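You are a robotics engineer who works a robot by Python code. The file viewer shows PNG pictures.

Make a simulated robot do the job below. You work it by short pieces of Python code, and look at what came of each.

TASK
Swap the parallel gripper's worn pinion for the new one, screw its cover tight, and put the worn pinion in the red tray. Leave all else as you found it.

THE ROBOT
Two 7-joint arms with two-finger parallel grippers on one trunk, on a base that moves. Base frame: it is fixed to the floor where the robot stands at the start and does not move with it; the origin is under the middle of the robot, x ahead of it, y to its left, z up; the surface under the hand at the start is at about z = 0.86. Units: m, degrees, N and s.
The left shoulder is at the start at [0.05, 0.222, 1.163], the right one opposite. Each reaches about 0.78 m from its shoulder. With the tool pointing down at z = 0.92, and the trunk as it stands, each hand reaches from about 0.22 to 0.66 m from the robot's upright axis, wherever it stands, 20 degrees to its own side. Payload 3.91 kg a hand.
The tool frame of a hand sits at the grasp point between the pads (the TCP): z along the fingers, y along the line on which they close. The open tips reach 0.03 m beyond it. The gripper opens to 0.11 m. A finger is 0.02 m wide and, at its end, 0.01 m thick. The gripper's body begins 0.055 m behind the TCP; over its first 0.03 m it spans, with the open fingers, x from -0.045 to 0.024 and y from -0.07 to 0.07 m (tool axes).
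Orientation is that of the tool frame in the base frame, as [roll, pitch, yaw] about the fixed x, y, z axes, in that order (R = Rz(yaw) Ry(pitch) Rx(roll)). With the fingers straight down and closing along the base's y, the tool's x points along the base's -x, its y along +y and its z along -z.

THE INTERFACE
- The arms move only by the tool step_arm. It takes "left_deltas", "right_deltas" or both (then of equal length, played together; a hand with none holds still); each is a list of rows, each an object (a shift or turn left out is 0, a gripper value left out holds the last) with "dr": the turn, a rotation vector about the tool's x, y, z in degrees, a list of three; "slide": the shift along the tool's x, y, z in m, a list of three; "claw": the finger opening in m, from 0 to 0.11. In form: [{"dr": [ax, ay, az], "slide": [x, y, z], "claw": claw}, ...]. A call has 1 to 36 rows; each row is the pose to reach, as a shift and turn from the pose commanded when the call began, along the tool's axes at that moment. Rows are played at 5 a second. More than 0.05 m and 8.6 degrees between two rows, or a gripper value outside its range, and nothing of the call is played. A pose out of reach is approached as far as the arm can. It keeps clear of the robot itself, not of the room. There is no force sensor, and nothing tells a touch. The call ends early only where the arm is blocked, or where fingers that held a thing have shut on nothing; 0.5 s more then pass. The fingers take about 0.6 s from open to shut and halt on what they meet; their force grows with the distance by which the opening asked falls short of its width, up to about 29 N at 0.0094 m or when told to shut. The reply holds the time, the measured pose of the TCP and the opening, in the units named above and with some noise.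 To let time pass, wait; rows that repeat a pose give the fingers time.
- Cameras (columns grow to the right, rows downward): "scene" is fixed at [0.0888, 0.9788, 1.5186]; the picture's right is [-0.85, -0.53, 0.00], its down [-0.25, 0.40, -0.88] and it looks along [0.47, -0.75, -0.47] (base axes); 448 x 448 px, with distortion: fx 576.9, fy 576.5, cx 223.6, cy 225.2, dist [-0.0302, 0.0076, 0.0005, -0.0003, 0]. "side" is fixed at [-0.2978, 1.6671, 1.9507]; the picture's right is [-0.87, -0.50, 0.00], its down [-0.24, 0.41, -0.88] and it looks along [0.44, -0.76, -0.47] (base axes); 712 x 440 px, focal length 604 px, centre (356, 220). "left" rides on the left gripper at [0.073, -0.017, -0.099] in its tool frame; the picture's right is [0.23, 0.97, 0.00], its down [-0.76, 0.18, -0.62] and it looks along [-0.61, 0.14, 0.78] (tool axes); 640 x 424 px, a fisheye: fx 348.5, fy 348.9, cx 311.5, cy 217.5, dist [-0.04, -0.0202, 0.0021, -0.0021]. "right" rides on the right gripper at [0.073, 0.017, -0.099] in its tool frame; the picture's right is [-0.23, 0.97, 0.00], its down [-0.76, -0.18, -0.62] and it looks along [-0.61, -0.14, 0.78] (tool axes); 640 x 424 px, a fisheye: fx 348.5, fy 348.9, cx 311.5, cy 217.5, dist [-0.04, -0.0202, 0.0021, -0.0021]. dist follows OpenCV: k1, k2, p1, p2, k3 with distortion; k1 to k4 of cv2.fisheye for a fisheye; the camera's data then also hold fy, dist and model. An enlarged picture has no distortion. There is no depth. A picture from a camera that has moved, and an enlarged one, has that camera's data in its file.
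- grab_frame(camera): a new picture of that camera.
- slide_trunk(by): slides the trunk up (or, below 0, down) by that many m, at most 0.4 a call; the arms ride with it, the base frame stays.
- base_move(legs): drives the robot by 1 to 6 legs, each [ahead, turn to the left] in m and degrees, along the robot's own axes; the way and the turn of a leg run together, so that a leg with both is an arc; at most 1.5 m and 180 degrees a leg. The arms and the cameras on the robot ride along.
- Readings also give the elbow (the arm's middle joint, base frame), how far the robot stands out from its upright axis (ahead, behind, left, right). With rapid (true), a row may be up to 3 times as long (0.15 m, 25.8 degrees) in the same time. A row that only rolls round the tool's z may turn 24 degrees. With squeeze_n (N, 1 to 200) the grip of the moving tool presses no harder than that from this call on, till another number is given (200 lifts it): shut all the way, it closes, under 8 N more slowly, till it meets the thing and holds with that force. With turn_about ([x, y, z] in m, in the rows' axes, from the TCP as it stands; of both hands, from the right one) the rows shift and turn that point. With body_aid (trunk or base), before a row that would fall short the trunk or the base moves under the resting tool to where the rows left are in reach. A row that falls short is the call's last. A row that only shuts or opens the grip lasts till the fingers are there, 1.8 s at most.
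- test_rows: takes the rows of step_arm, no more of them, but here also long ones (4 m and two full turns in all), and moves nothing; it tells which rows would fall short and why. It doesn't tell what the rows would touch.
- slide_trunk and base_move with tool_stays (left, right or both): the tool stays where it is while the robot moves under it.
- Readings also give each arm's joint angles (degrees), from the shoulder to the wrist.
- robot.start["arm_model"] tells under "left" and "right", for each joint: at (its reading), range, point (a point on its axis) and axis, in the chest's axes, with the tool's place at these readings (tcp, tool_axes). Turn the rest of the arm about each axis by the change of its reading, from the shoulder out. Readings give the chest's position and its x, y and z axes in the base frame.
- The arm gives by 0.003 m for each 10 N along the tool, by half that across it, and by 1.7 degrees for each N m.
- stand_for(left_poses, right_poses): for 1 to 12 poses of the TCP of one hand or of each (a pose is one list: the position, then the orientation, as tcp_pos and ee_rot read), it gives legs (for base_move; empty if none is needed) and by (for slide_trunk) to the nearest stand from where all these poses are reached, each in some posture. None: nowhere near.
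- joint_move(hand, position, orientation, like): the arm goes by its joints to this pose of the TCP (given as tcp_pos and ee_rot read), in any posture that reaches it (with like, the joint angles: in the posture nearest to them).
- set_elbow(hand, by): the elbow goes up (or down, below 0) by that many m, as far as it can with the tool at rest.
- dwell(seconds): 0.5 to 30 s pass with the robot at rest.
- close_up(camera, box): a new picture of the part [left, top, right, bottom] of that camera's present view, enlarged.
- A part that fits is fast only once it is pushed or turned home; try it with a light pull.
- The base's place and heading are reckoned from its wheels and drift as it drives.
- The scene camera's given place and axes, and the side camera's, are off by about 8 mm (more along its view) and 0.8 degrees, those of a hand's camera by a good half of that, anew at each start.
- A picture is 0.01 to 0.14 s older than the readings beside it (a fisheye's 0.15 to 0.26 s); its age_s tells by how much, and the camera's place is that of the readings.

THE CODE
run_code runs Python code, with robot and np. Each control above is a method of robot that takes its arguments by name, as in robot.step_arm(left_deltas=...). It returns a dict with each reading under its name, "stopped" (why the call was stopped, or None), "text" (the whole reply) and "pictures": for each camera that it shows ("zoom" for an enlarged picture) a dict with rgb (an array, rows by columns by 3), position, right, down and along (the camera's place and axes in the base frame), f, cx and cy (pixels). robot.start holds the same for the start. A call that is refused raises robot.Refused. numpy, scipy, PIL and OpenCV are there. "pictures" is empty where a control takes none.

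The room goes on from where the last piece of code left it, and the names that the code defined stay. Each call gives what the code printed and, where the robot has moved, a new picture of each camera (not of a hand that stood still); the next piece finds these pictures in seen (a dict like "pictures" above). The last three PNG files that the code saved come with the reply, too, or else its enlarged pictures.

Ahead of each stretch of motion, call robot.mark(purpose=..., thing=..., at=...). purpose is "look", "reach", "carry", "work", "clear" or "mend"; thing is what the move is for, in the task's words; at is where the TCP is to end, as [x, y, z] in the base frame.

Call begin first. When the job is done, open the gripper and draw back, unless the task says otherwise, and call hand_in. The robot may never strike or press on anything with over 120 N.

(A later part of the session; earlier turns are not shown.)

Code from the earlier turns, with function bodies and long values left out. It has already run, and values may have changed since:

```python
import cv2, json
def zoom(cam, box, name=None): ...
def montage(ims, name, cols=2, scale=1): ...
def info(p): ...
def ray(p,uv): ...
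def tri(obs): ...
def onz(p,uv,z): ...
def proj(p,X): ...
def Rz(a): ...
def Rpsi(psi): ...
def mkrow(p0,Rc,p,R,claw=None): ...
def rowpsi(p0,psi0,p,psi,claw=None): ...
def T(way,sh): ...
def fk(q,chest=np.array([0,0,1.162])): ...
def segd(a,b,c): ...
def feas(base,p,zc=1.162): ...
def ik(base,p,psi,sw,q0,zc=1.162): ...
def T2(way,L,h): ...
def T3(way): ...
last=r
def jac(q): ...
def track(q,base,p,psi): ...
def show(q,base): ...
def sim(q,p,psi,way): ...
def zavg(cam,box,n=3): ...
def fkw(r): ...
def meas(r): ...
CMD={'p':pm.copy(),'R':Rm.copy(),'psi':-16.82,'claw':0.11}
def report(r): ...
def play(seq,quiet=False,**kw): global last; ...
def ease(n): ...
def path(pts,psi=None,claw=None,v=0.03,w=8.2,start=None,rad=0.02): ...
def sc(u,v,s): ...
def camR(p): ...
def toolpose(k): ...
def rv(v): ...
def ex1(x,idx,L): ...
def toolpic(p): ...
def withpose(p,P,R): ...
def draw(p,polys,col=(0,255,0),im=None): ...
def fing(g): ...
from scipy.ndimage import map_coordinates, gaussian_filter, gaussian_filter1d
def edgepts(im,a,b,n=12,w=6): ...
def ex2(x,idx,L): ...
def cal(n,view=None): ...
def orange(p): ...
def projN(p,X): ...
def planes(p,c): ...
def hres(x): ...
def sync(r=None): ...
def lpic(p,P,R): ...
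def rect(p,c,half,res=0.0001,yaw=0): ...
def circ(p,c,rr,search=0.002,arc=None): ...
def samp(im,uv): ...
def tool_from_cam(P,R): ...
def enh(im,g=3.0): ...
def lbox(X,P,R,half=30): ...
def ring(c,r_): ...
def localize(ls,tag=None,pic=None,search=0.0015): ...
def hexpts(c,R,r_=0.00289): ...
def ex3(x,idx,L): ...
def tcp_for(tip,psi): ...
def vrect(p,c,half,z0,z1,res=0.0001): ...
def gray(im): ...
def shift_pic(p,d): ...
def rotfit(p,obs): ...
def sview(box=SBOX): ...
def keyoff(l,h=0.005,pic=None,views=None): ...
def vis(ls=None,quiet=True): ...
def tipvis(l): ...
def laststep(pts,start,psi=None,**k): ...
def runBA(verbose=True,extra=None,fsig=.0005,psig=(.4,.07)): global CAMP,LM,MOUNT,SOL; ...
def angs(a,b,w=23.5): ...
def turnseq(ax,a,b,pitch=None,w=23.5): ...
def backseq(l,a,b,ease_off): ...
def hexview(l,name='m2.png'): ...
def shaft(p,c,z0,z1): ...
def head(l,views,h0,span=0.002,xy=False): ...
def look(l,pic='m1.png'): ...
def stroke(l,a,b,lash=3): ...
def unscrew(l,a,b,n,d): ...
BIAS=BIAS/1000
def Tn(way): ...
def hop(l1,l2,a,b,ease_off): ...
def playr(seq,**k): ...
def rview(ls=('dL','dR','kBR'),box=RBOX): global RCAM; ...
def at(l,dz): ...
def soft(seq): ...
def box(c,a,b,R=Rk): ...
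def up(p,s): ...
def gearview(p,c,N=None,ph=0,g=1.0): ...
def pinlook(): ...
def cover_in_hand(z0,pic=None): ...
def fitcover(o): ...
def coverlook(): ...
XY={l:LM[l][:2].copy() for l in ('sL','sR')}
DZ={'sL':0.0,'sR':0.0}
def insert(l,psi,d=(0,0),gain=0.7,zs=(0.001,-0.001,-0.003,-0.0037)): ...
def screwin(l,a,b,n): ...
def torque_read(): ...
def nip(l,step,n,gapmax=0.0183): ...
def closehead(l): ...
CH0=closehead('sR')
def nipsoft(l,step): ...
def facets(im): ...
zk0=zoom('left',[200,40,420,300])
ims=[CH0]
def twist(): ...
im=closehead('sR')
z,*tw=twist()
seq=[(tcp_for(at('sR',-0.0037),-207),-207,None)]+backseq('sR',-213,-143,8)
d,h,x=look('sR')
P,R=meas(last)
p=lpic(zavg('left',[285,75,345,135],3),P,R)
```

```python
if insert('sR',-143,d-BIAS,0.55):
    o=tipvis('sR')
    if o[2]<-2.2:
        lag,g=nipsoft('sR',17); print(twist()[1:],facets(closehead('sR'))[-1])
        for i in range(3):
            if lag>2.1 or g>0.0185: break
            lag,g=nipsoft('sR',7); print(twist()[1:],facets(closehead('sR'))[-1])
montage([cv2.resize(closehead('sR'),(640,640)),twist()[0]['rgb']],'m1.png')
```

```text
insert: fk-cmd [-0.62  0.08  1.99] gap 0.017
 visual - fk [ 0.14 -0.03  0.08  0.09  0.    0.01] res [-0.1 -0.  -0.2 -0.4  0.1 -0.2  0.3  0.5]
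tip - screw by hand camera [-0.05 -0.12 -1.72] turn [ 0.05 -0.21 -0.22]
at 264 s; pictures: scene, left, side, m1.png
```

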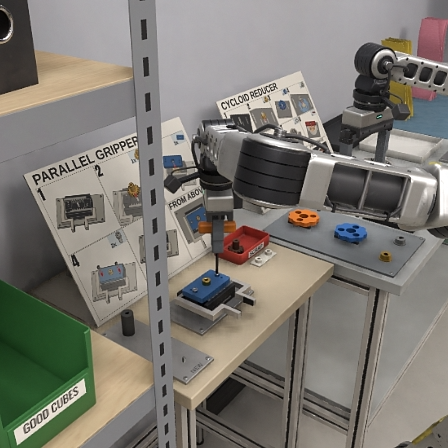

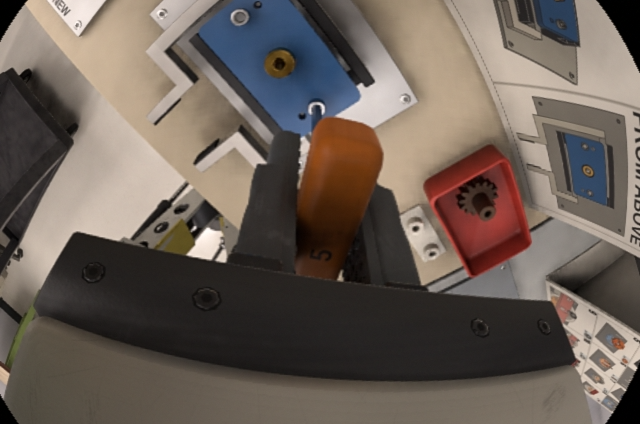

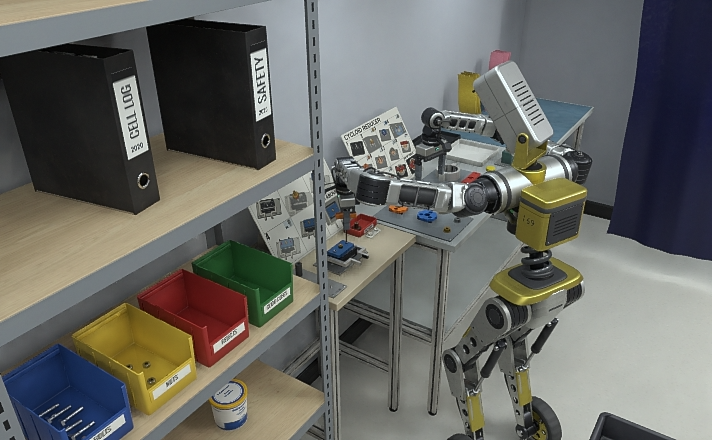

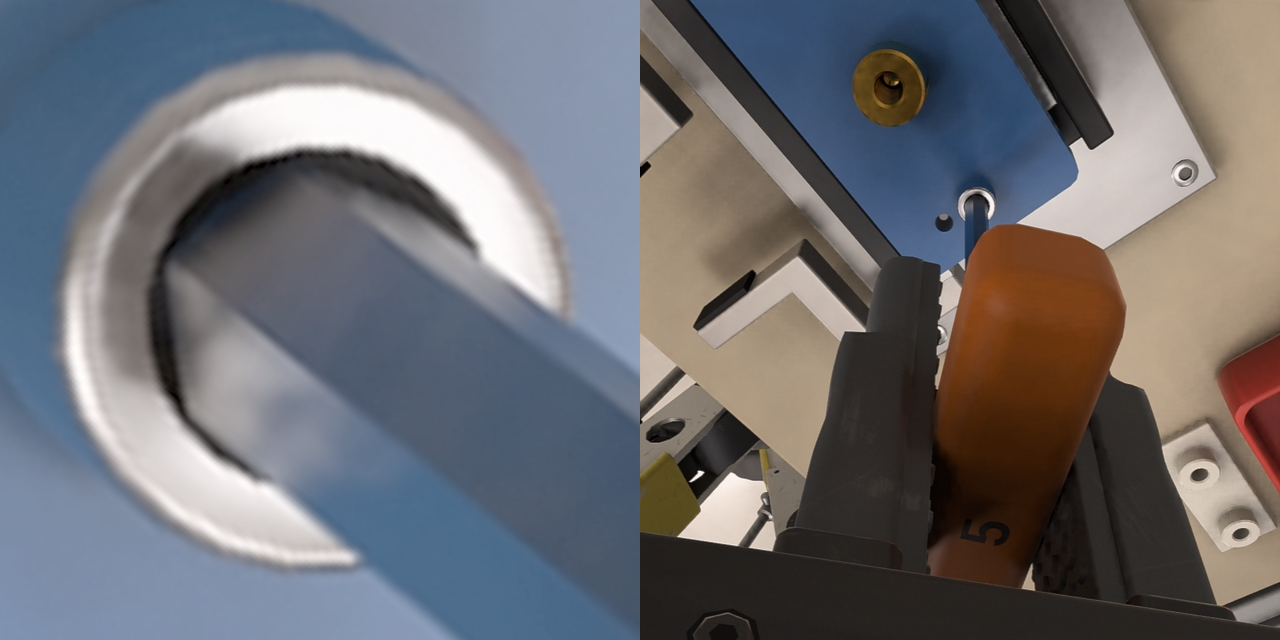

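```python
r=play([(tcp_for(at('sR',-0.0042),a),a,None) for a in (-141.5,-141,-143,-144.9,-145)])
o=tipvis('sR'); d,h,x=look('sR')
```

```text
t 265.3 cmd [0.6159 0.1667 0.9957] -145 | fk-cmd mm [-0.51  0.1   2.06] deg [-0.05 -0.35  0.29] | read-cmd [-0.1 -0.1  1.9] gap 0.017
   q [-32.2, 108.9, 24.6, 100.8, 104.0, -78.2, -96.3] elbow [0.4154, 0.3644, 1.2398] chest [0.0565, -0.0085, 1.1613] trunk [-0.404, 0.078] stopped: None
 visual - fk [-0.06 -0.12 -0.87  0.03 -0.01  0.74] res [-0.1  0.2 -0.2 -0.9  0.3  0.1  0.1  0.5]
tip - screw by hand camera [ 0.1  -0.29 -3.11] turn [-0.02 -0.36  1.03]
key - screw mm [-0.1  -0.21] lat [np.float64(0.2), np.float64(0.08)] widths [np.float64(5.1), np.float64(5.75)] sd [np.float64(0.06), np.float64(0.18)]
head height 0.2 expected 0 xyz [ 0.1  -0.04  0.19]
at 265 s; pictures: scene, side, m1.png
```

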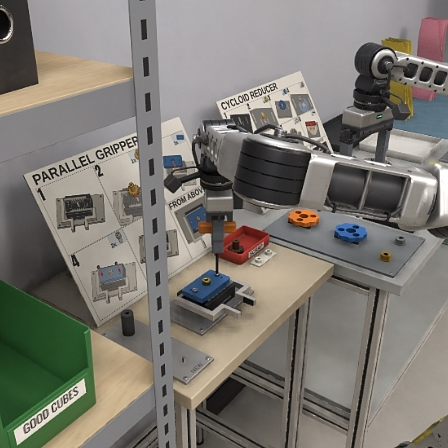

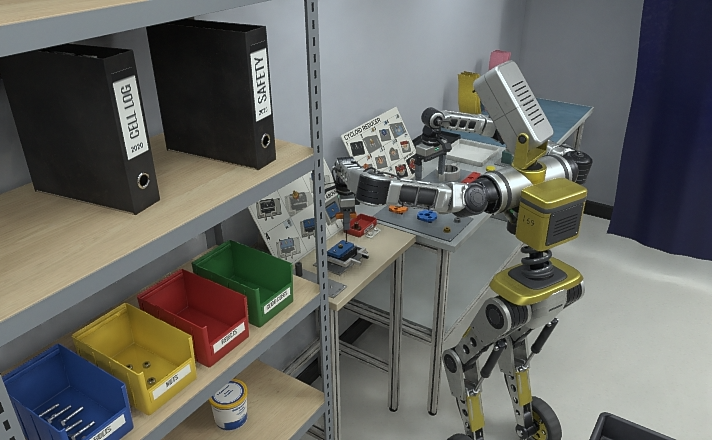

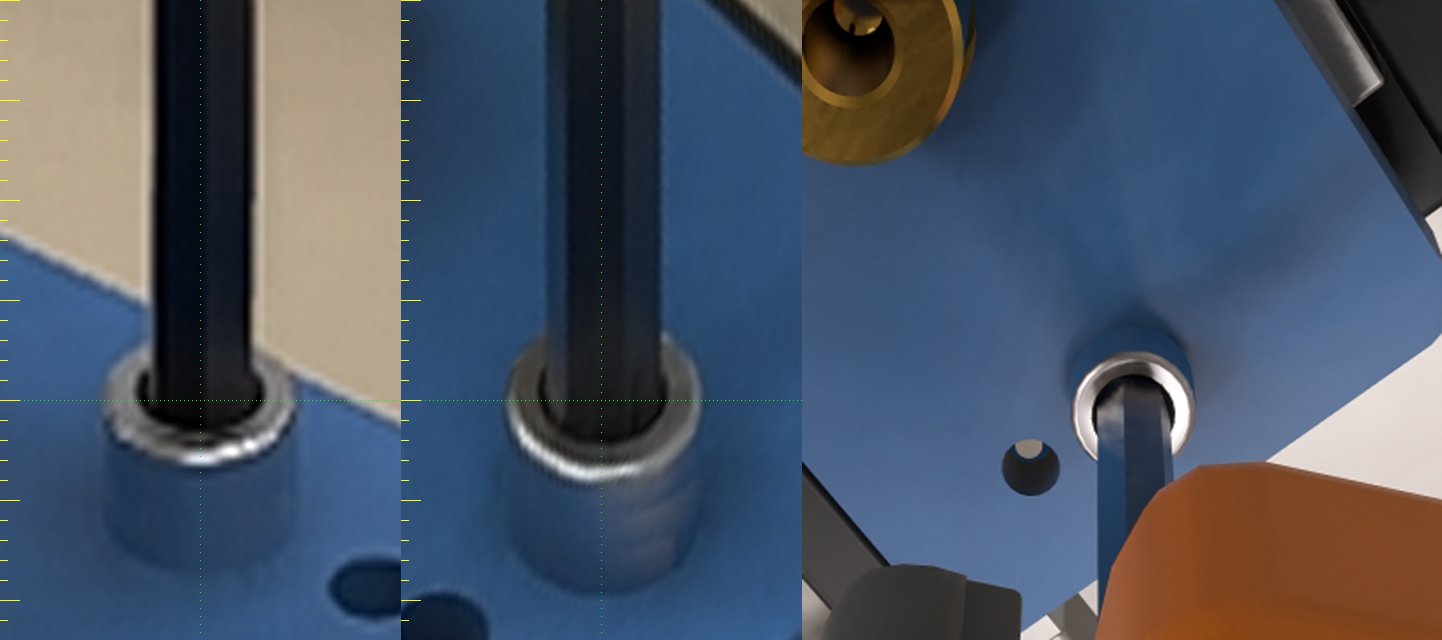

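```python
DZ['sR']=0.0003
r=play([(tcp_for(at('sR',-0.0042),a),a,None) for a in (-152,-159.7,-160)],quiet=True); lag,g=torque_read(); print(twist()[1:],facets(closehead('sR'))[-1])
for i in range(3):
    if lag>2.1 or g>0.0185: break
    lag,g=nipsoft('sR',7); print(twist()[1:],facets(closehead('sR'))[-1])
montage([cv2.resize(closehead('sR'),(640,640)),twist()[0]['rgb']],'m1.png')
```

```text
psi -160 lag [-0.    0.05  1.79] fk-cmd [-0.4   0.03  1.4 ] gap 0.0179 None
(479.2, 315.3) (24, 0.32, 3.6)
psi -167 lag [0.05 0.1  1.74] fk-cmd [-0.62  0.07  1.41] gap 0.0188 None
(481.2, 310.2) (24, 0.64, -2.0)
at 267 s; pictures: scene, left, side, m1.png
```

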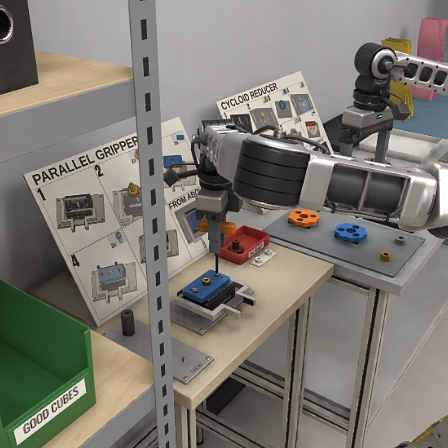

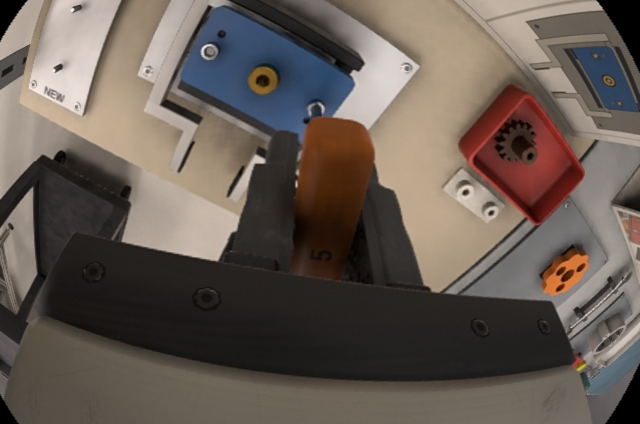

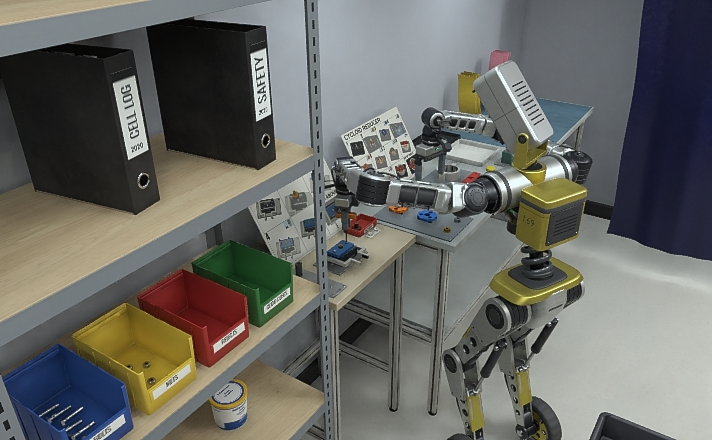

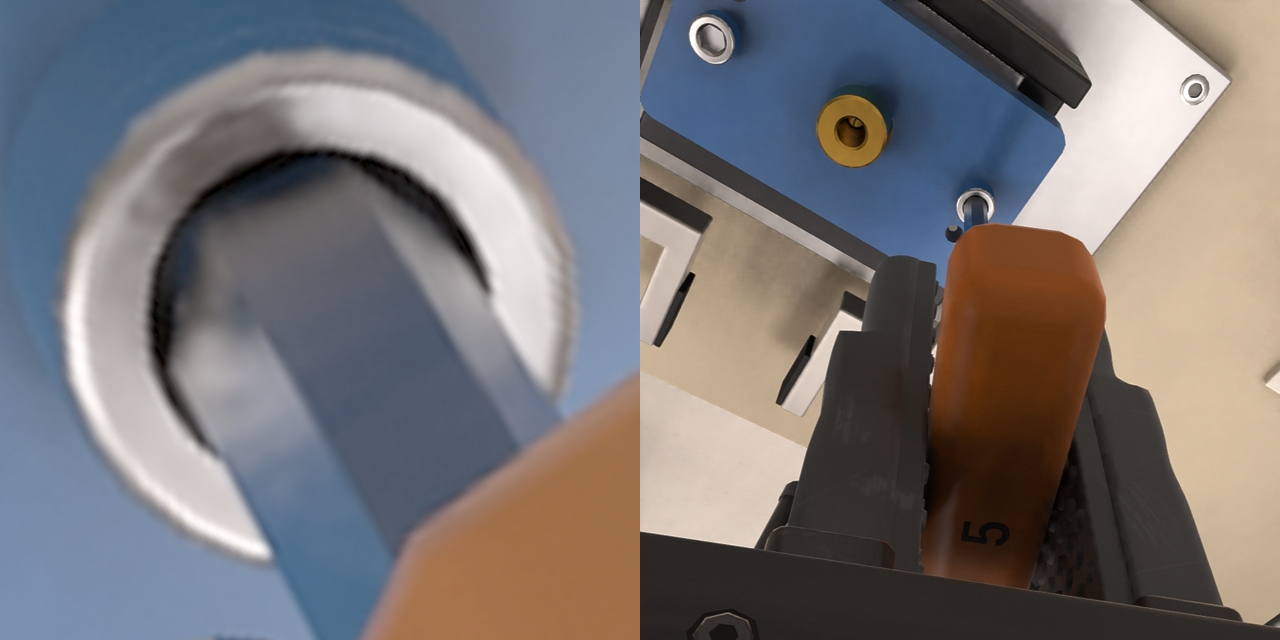

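```python
XY['sL']=LM['sL'][:2]+(XY['sR']-LM['sR'][:2])*0.5+(XY['sL']-LM['sL'][:2])*0.5; DZ['sL']=0.0002
robot.mark(purpose='carry',thing='hex key to the left cover screw for its final tightening',at=tcp_for(at('sL',0.0025),-124).tolist())
seq=[(tcp_for(at('sR',z),a),a,None) for z,a in ((-0.004,-160),(-0.0035,-155),(-0.002,-154),(0.002,-154))]
A=tcp_for(at('sR',0.002),-154); B=tcp_for(at('sL',0.0025),-124)
seq+=soft(path([A+[0,0,0.011],B+[0,0,0.011],B],psi=-124,start=(A,-154,0),v=0.014,rad=0.006))
r=play(seq); z,*tw=twist(); print(tw)
d,h,x=look('sL'); o=tipvis('sL'); hexview('sL'); montage([z['rgb']],'m3.png',cols=1)
```

```text
t 269.6 cmd [0.6209 0.2342 1.0027] -124.0 | fk-cmd mm [-0.38 -0.43  0.22] deg [-0.05 -0.04 -0.3 ] | read-cmd [ 0.1  0.5 -0.9] gap 0.0169
   q [-18.4, 96.2, 18.9, 97.2, 95.9, -89.6, -85.2] elbow [0.384, 0.4022, 1.1951] chest [0.0568, -0.0082, 1.1613] trunk [-0.404, 0.078] stopped: None
[484.1, 318.4]
key - screw mm [-0.17  0.47] lat [np.float64(-0.13), np.float64(-0.43)] widths [np.float64(5.75), np.float64(5.85)] sd [np.float64(0.03), np.float64(0.56)]
head height 0.16 expected 0.0 xyz [-0.13  0.13  0.34]
 visual - fk [ 0.19  0.4   0.84  0.13  0.   -0.21] res [-0.7 -0.5 -0.6 -0.1  0.4 -0.5  1.   1. ]
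tip - screw by hand camera [-0.18 -0.36  3.76] turn [ 0.08 -0.04 -0.52]
at 270 s; pictures: scene, left, side, m1.png, m2.png, m3.png
```

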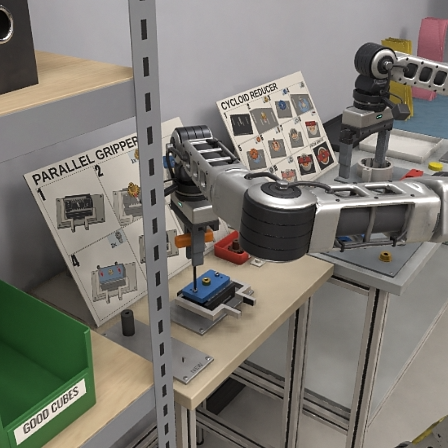

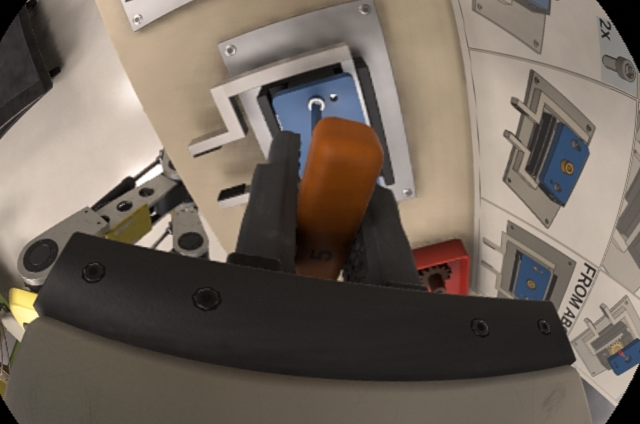

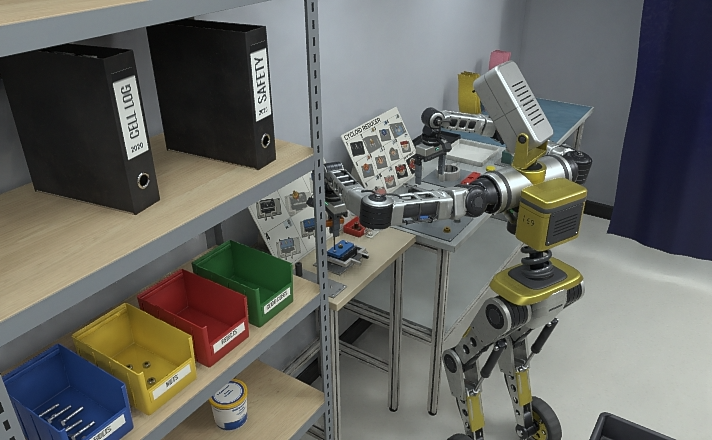

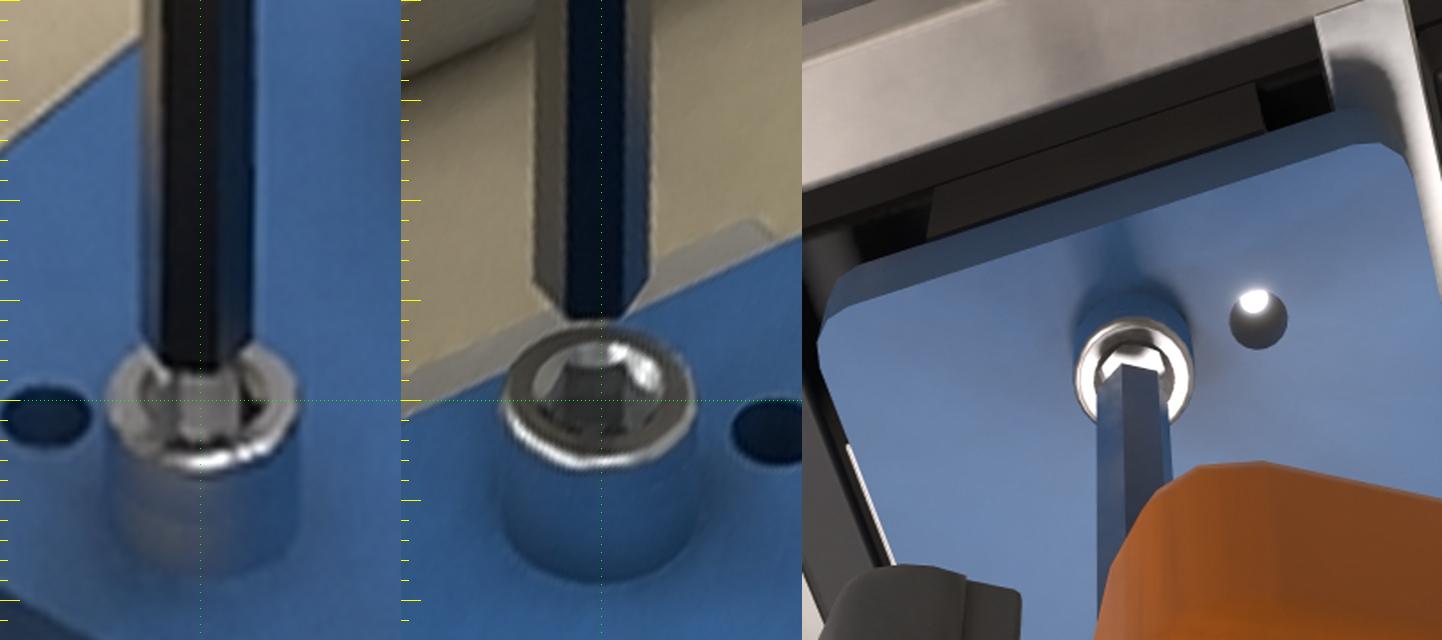

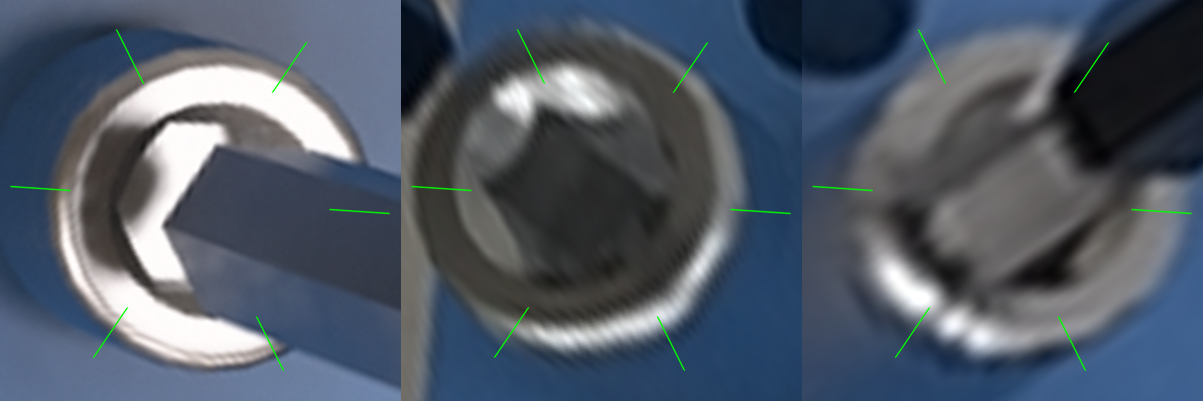

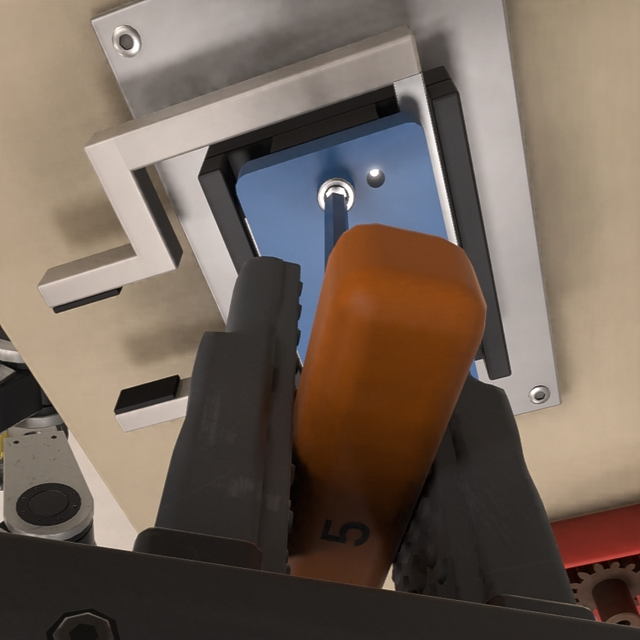

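```python
robot.mark(purpose='work',thing='tighten the left cover screw',at=tcp_for(at('sL',-0.0042),-167).tolist())
if insert('sL',-124,np.array([-0.0001,0.0002]),0.8,(0.001,-0.001,-0.003,-0.0041,-0.0042)):
    o=tipvis('sL')
    if o[2]<-2.3:
        r=play([(tcp_for(at('sL',-0.0042),a),a,None) for a in (-130,-138,-146,-154,-159.7,-160)],quiet=True); lag,g=torque_read()
        for i in range(2):
            if lag>2.1 or g>0.0184: break
            lag,g=nipsoft('sL',7)
montage([cv2.resize(closehead('sL'),(640,640)),twist()[0]['rgb']],'m1.png')
```

```text
insert: fk-cmd [-0.43 -0.15  1.53] gap 0.0169
 visual - fk [ 0.09 -0.18 -0.44 -0.    0.   -0.09] res [-0.7 -0.6 -1.  -0.   0.8 -0.3  1.2  0.8]
tip - screw by hand camera [ 0.05 -0.67 -2.91] turn [ 0.17 -0.23  0.1 ]
psi -160 lag [-0.07  0.09  0.05] fk-cmd [-0.72  0.11  0.71] gap 0.0175 None
psi -167 lag [-0.05 -0.04  0.02] fk-cmd [-0.33 -0.06  1.17] gap 0.0189 None
at 273 s; pictures: scene, left, side, m1.png
```

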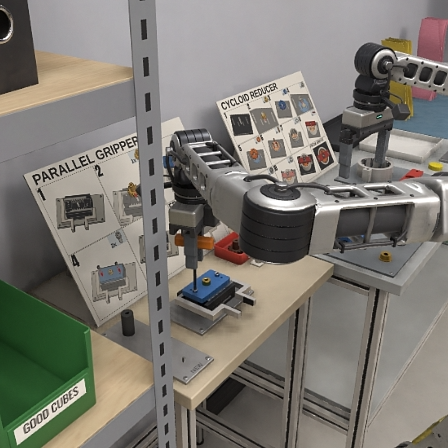

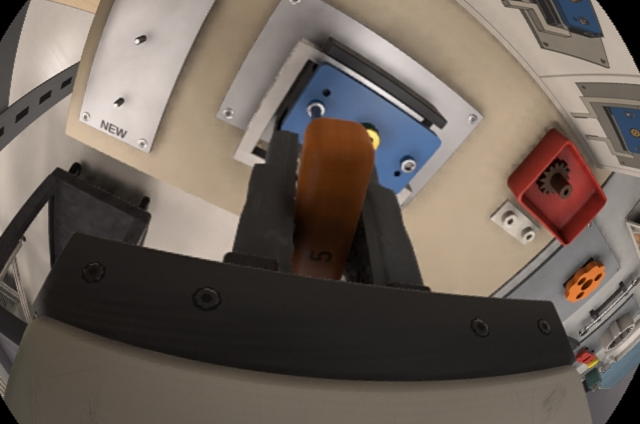

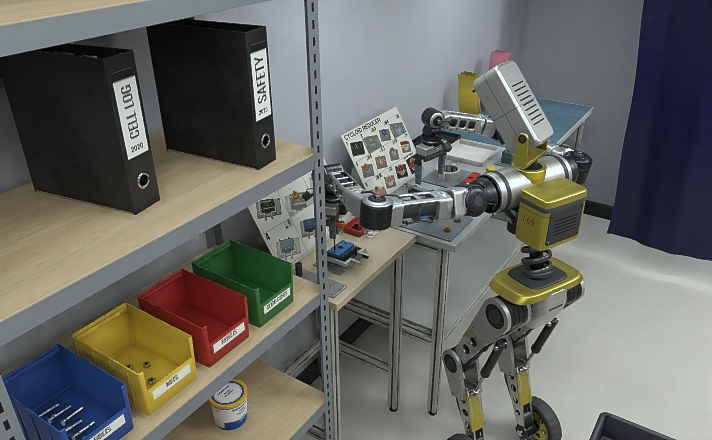

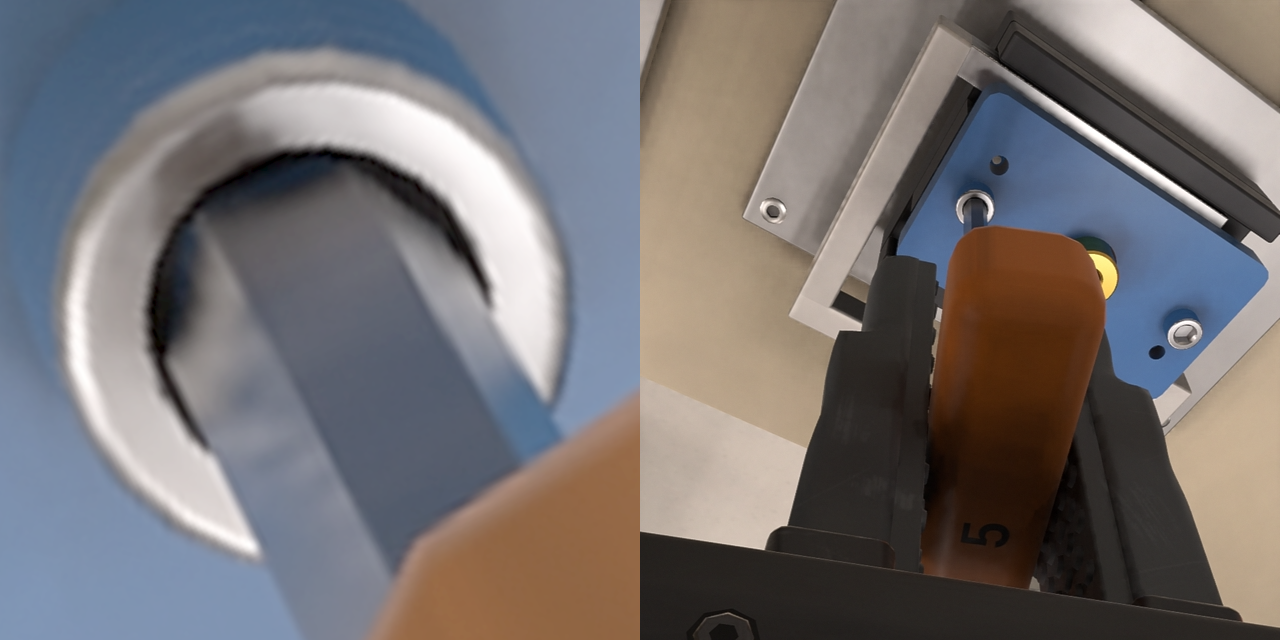

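```python
B=tcp_for(LM['hold']+[0.0006,-0.0003,0.004],86)
robot.mark(purpose='carry',thing='hex key back to its holder',at=[B[0],B[1],0.954])
seq=[(tcp_for(at('sL',z),a),a,None) for z,a in ((-0.004,-160),(-0.0035,-155),(-0.002,-154),(0.002,-154),(0.007,-154))]
A=seq[-1][0]
s2=soft(path([A+[0,0,0.017],[B[0],B[1],A[2]+0.017],B],psi=86,start=(A,-154,0),v=0.012,w=14,rad=0.014))
seq+=[(p,-154+240*min(1,(a+154)/240/0.92),None) for p,a,c in s2]; print(len(seq))
r=play(seq,rapid=True)
o=tipvis('hold')
sp=sview([88,265,162,339]); print(shaft(sp,LM['hold'],0.918,0.945))
montage([zoom('left',[280,65,350,135])['rgb'],sp['rgb'],sview()['rgb']],'m1.png',cols=3)
```

```text
26
t 278.5 cmd [0.6833 0.3559 1.002 ] 86 | fk-cmd mm [0.13 0.07 0.36] deg [ 0.04  0.18 -0.26] | read-cmd [ 1.9 -0.9 -0.1] gap 0.0172
   q [-28.2, 101.7, 18.7, 66.0, 103.5, -85.4, 95.8] elbow [0.3974, 0.388, 1.2107] chest [0.0567, -0.0071, 1.1617] trunk [-0.404, 0.078] stopped: None
 visual - fk [-0.05  0.09 -0.16  0.05 -0.01 -0.09] res [-0.2  0.6  0.  -0.3  0.2  0.   0.3 -0.4 -0.3  0.2]
tip - screw by hand camera [0.42 0.   4.2 ] turn [ 0.09  0.17 -0.35]
(array([-0.7306, -0.6828,  0.    ]), np.float64(-0.00042500000000000003), np.float64(5.65), np.float64(0.00012648783954878436))
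at 278 s; pictures: scene, left, side, m1.png
```

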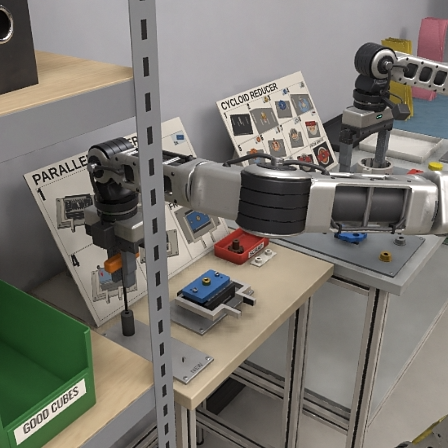

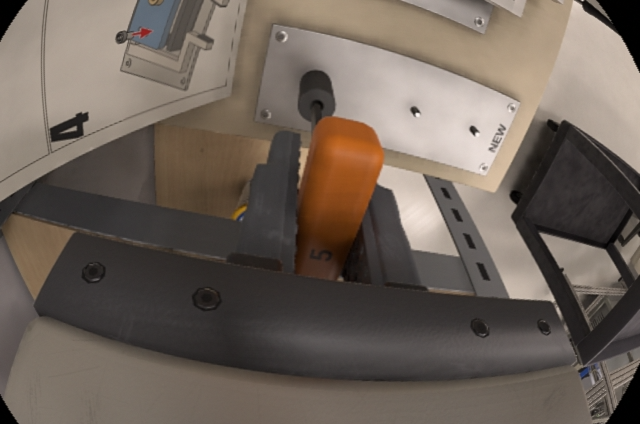

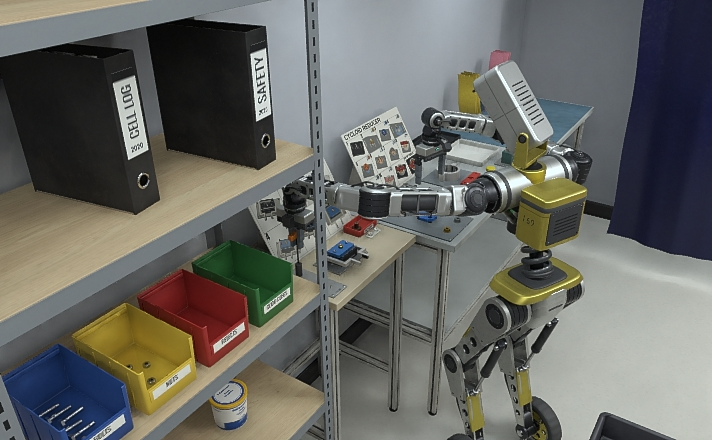

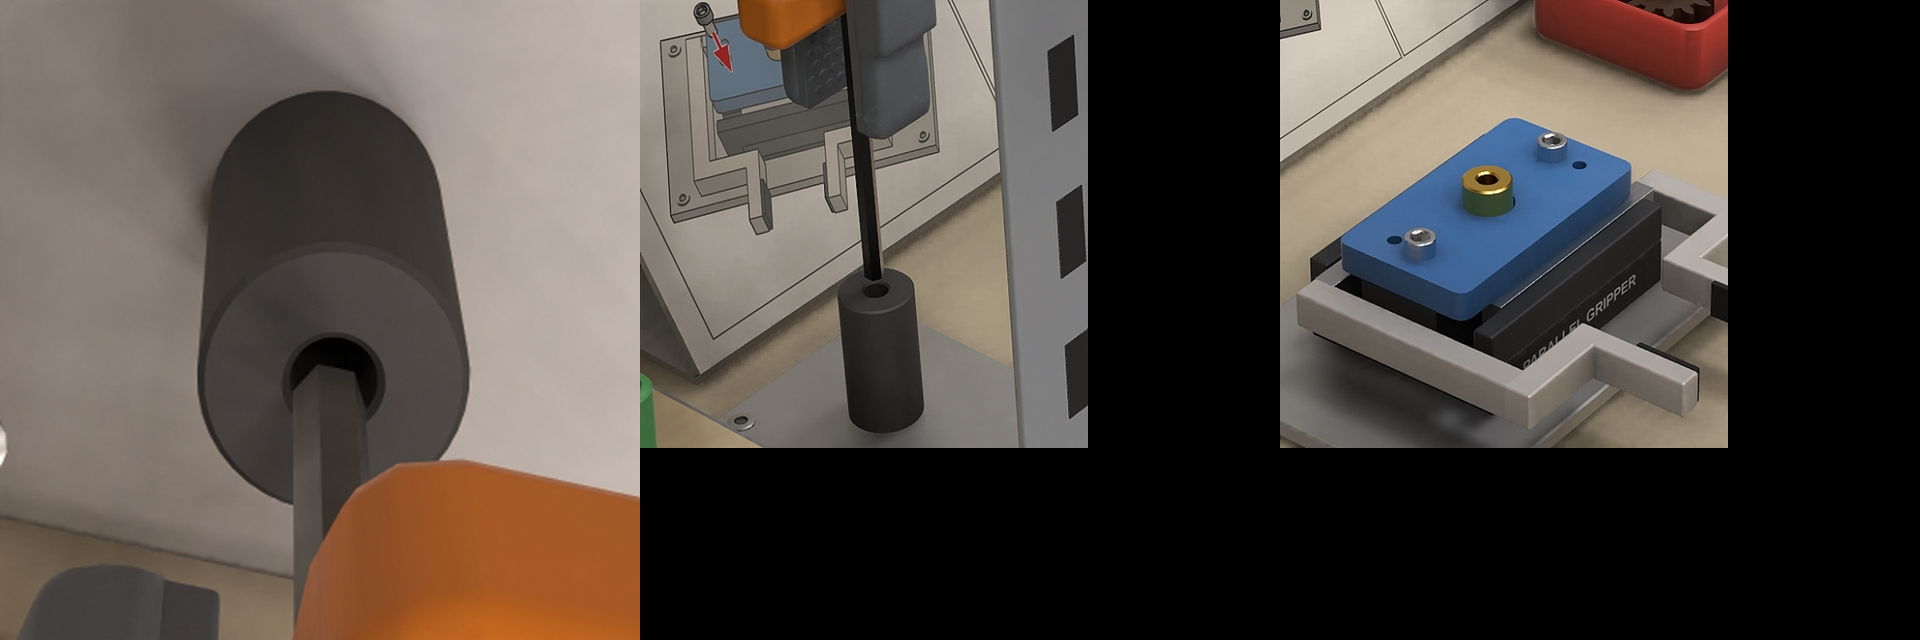

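```python
print(CMD, meas(last))
robot.mark(purpose='carry', thing='hex key back to its holder', at=[0.683,0.356,0.954])
p1=np.array(CMD['p'])+[-0.0003,0,0]
r=play([(p1-np.array([0,0,z]),86,None) for z in (0.002,0.004,0.007)])
d=meas(last)[0]-CMD['p']; print(d)
if d[2]<0.002:
    r=play(path([[p1[0],p1[1],0.954]],v=0.012))
    print(meas(last)[0]-CMD['p'])
z=zoom('scene',[88,265,162,339])
```

```text
{'p': array([0.6833, 0.3559, 1.002 ]), 'R': array([[-0.0698, -0.9976,  0.    ],
       [-0.9976,  0.0698,  0.    ],
       [ 0.    ,  0.    , -1.    ]]), 'psi': 86, 'claw': 0.0} (array([0.6834, 0.3559, 1.0024]), array([[-0.0742, -0.9972, -0.0031],
       [-0.9972,  0.0742,  0.0007],
       [-0.0005,  0.0031, -1.    ]]))
t 279.3 cmd [0.683  0.3559 0.995 ] 86 | fk-cmd mm [ 0.67 -0.13  0.7 ] deg [ 0.03  0.16 -0.36] | read-cmd [ 0.7 -0.3 -0.1] gap 0.0172
   q [-29.2, 101.6, 18.6, 66.1, 103.8, -84.3, 95.7] elbow [0.3977, 0.3856, 1.2095] chest [0.0568, -0.0071, 1.1617] trunk [-0.404, 0.078] stopped: None
[ 0.0007 -0.0001  0.0007]
t 280.8 cmd [0.683  0.3559 0.954 ] 86.0 | fk-cmd mm [0.35 1.64 0.18] deg [ 0.18  0.25 -0.34] | read-cmd [0.7 0.8 0.6] gap 0.0172
   q [-36.4, 101.5, 18.2, 66.0, 106.3, -77.3, 95.1] elbow [0.4021, 0.3834, 1.2019] chest [0.0567, -0.0072, 1.1617] trunk [-0.404, 0.078] stopped: None
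[0.0004 0.0016 0.0002]
at 281 s; pictures: scene, left, side, 882_zoom.png
```

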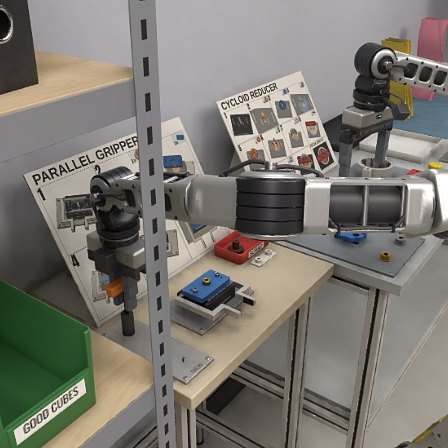

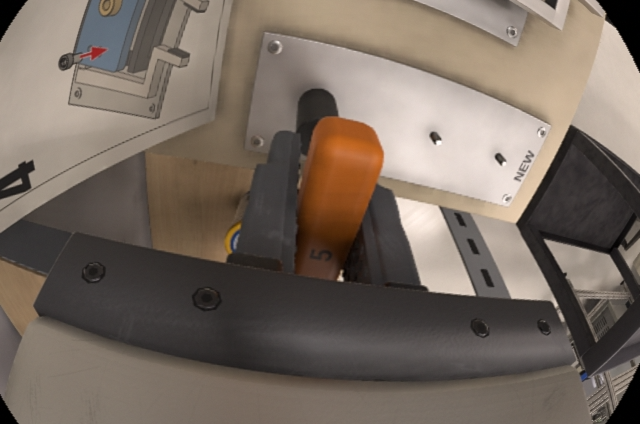

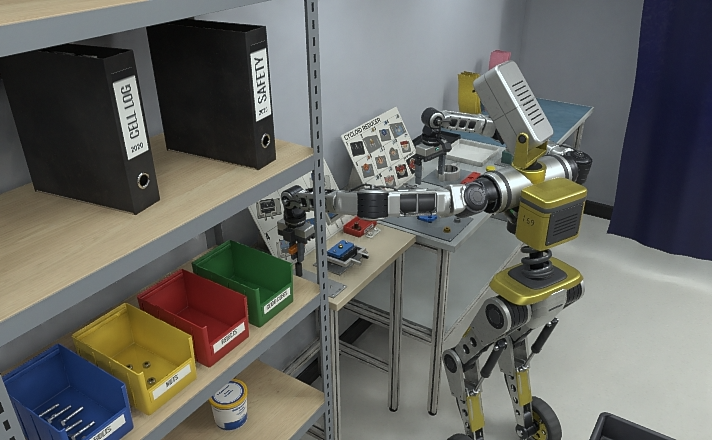

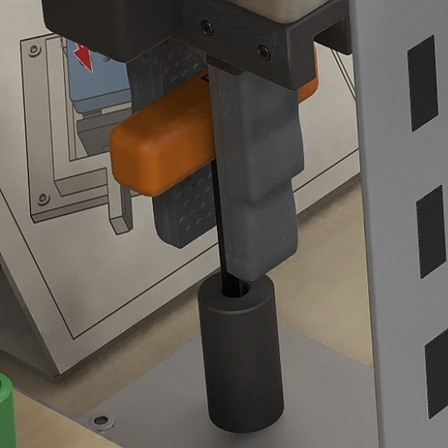

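```python
robot.mark(purpose='clear', thing='hex key', at=[0.55,0.26,1.04])
p0=np.array(CMD['p'])
r=play([(p0,86,0.045)])
pa=p0+Rz(86)@np.array([-0.062,0,0])+[0,0,0.03]
r=play(path([pa,[0.55,0.26,1.05]]))
a=zoom('scene',[88,265,162,339])
```

```text
t 281.3 cmd [0.683  0.3559 0.954 ] 86 | fk-cmd mm [ 0.64  1.39 -0.36] deg [0.1  0.16 0.18] | read-cmd [ 1.9  0.2 -0.3] gap 0.045
   q [-36.5, 101.5, 18.2, 66.0, 106.4, -77.1, 95.6] elbow [0.4021, 0.3834, 1.2019] chest [0.0567, -0.0071, 1.1617] trunk [-0.404, 0.078] stopped: None
t 284.0 cmd [0.55 0.26 1.05] 86.0 | fk-cmd mm [0.25 0.42 0.14] deg [0.1  0.14 0.12] | read-cmd [0.6 0.4 0.9] gap 0.045
   q [-33.0, 78.2, 56.7, 111.5, 88.9, -115.2, 128.8] elbow [0.3483, 0.4216, 1.1198] chest [0.0567, -0.0071, 1.1616] trunk [-0.404, 0.078] stopped: None
at 284 s; pictures: scene, left, side, 886_zoom.png
```

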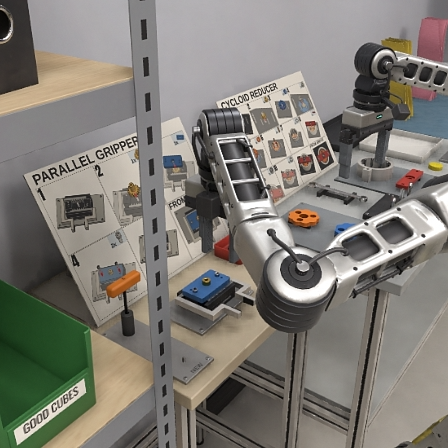

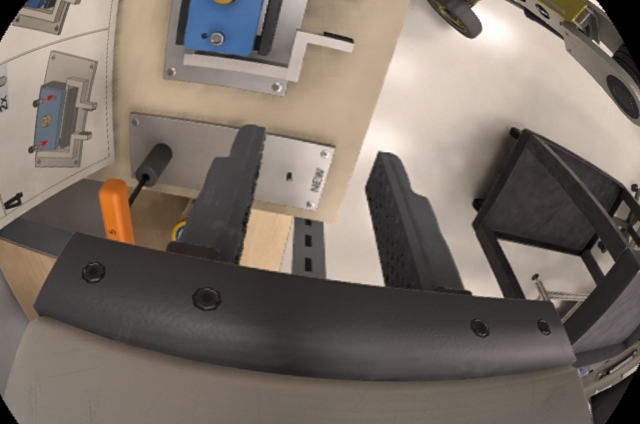

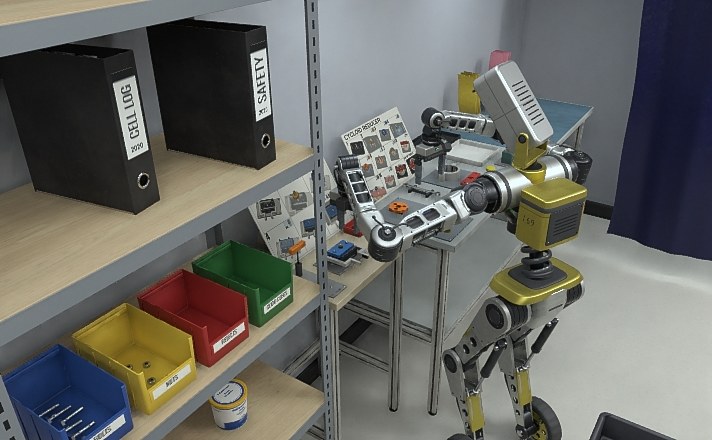

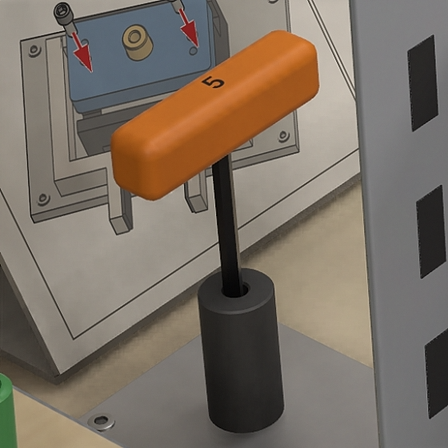

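```python
a=robot.close_up(camera='scene',box=[170,255,250,335])
b=robot.close_up(camera='side',box=[320,200,400,280])
c=robot.close_up(camera='left',box=[160,0,300,100])
```

```text
at 284 s; pictures: 888_zoom.png, 889_zoom.png, 890_zoom.png
```

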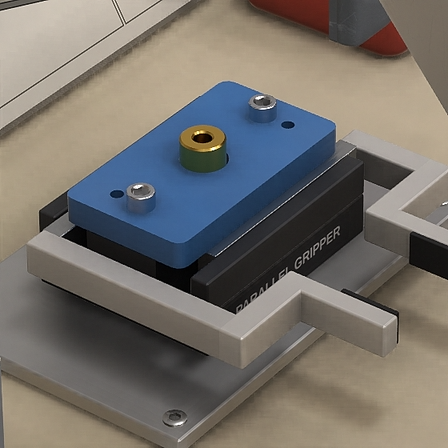

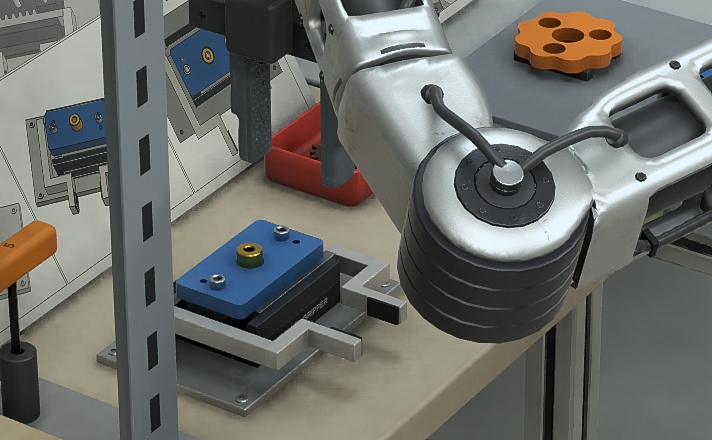

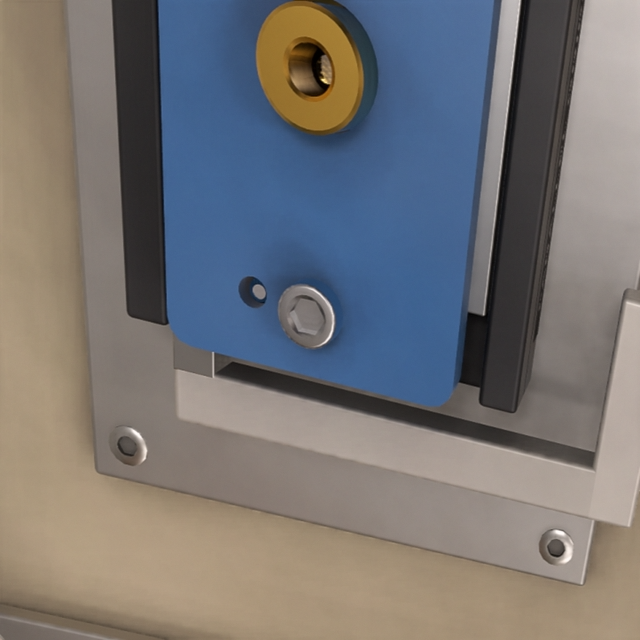

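Request:
hand_in()

```text
Handed in.
```

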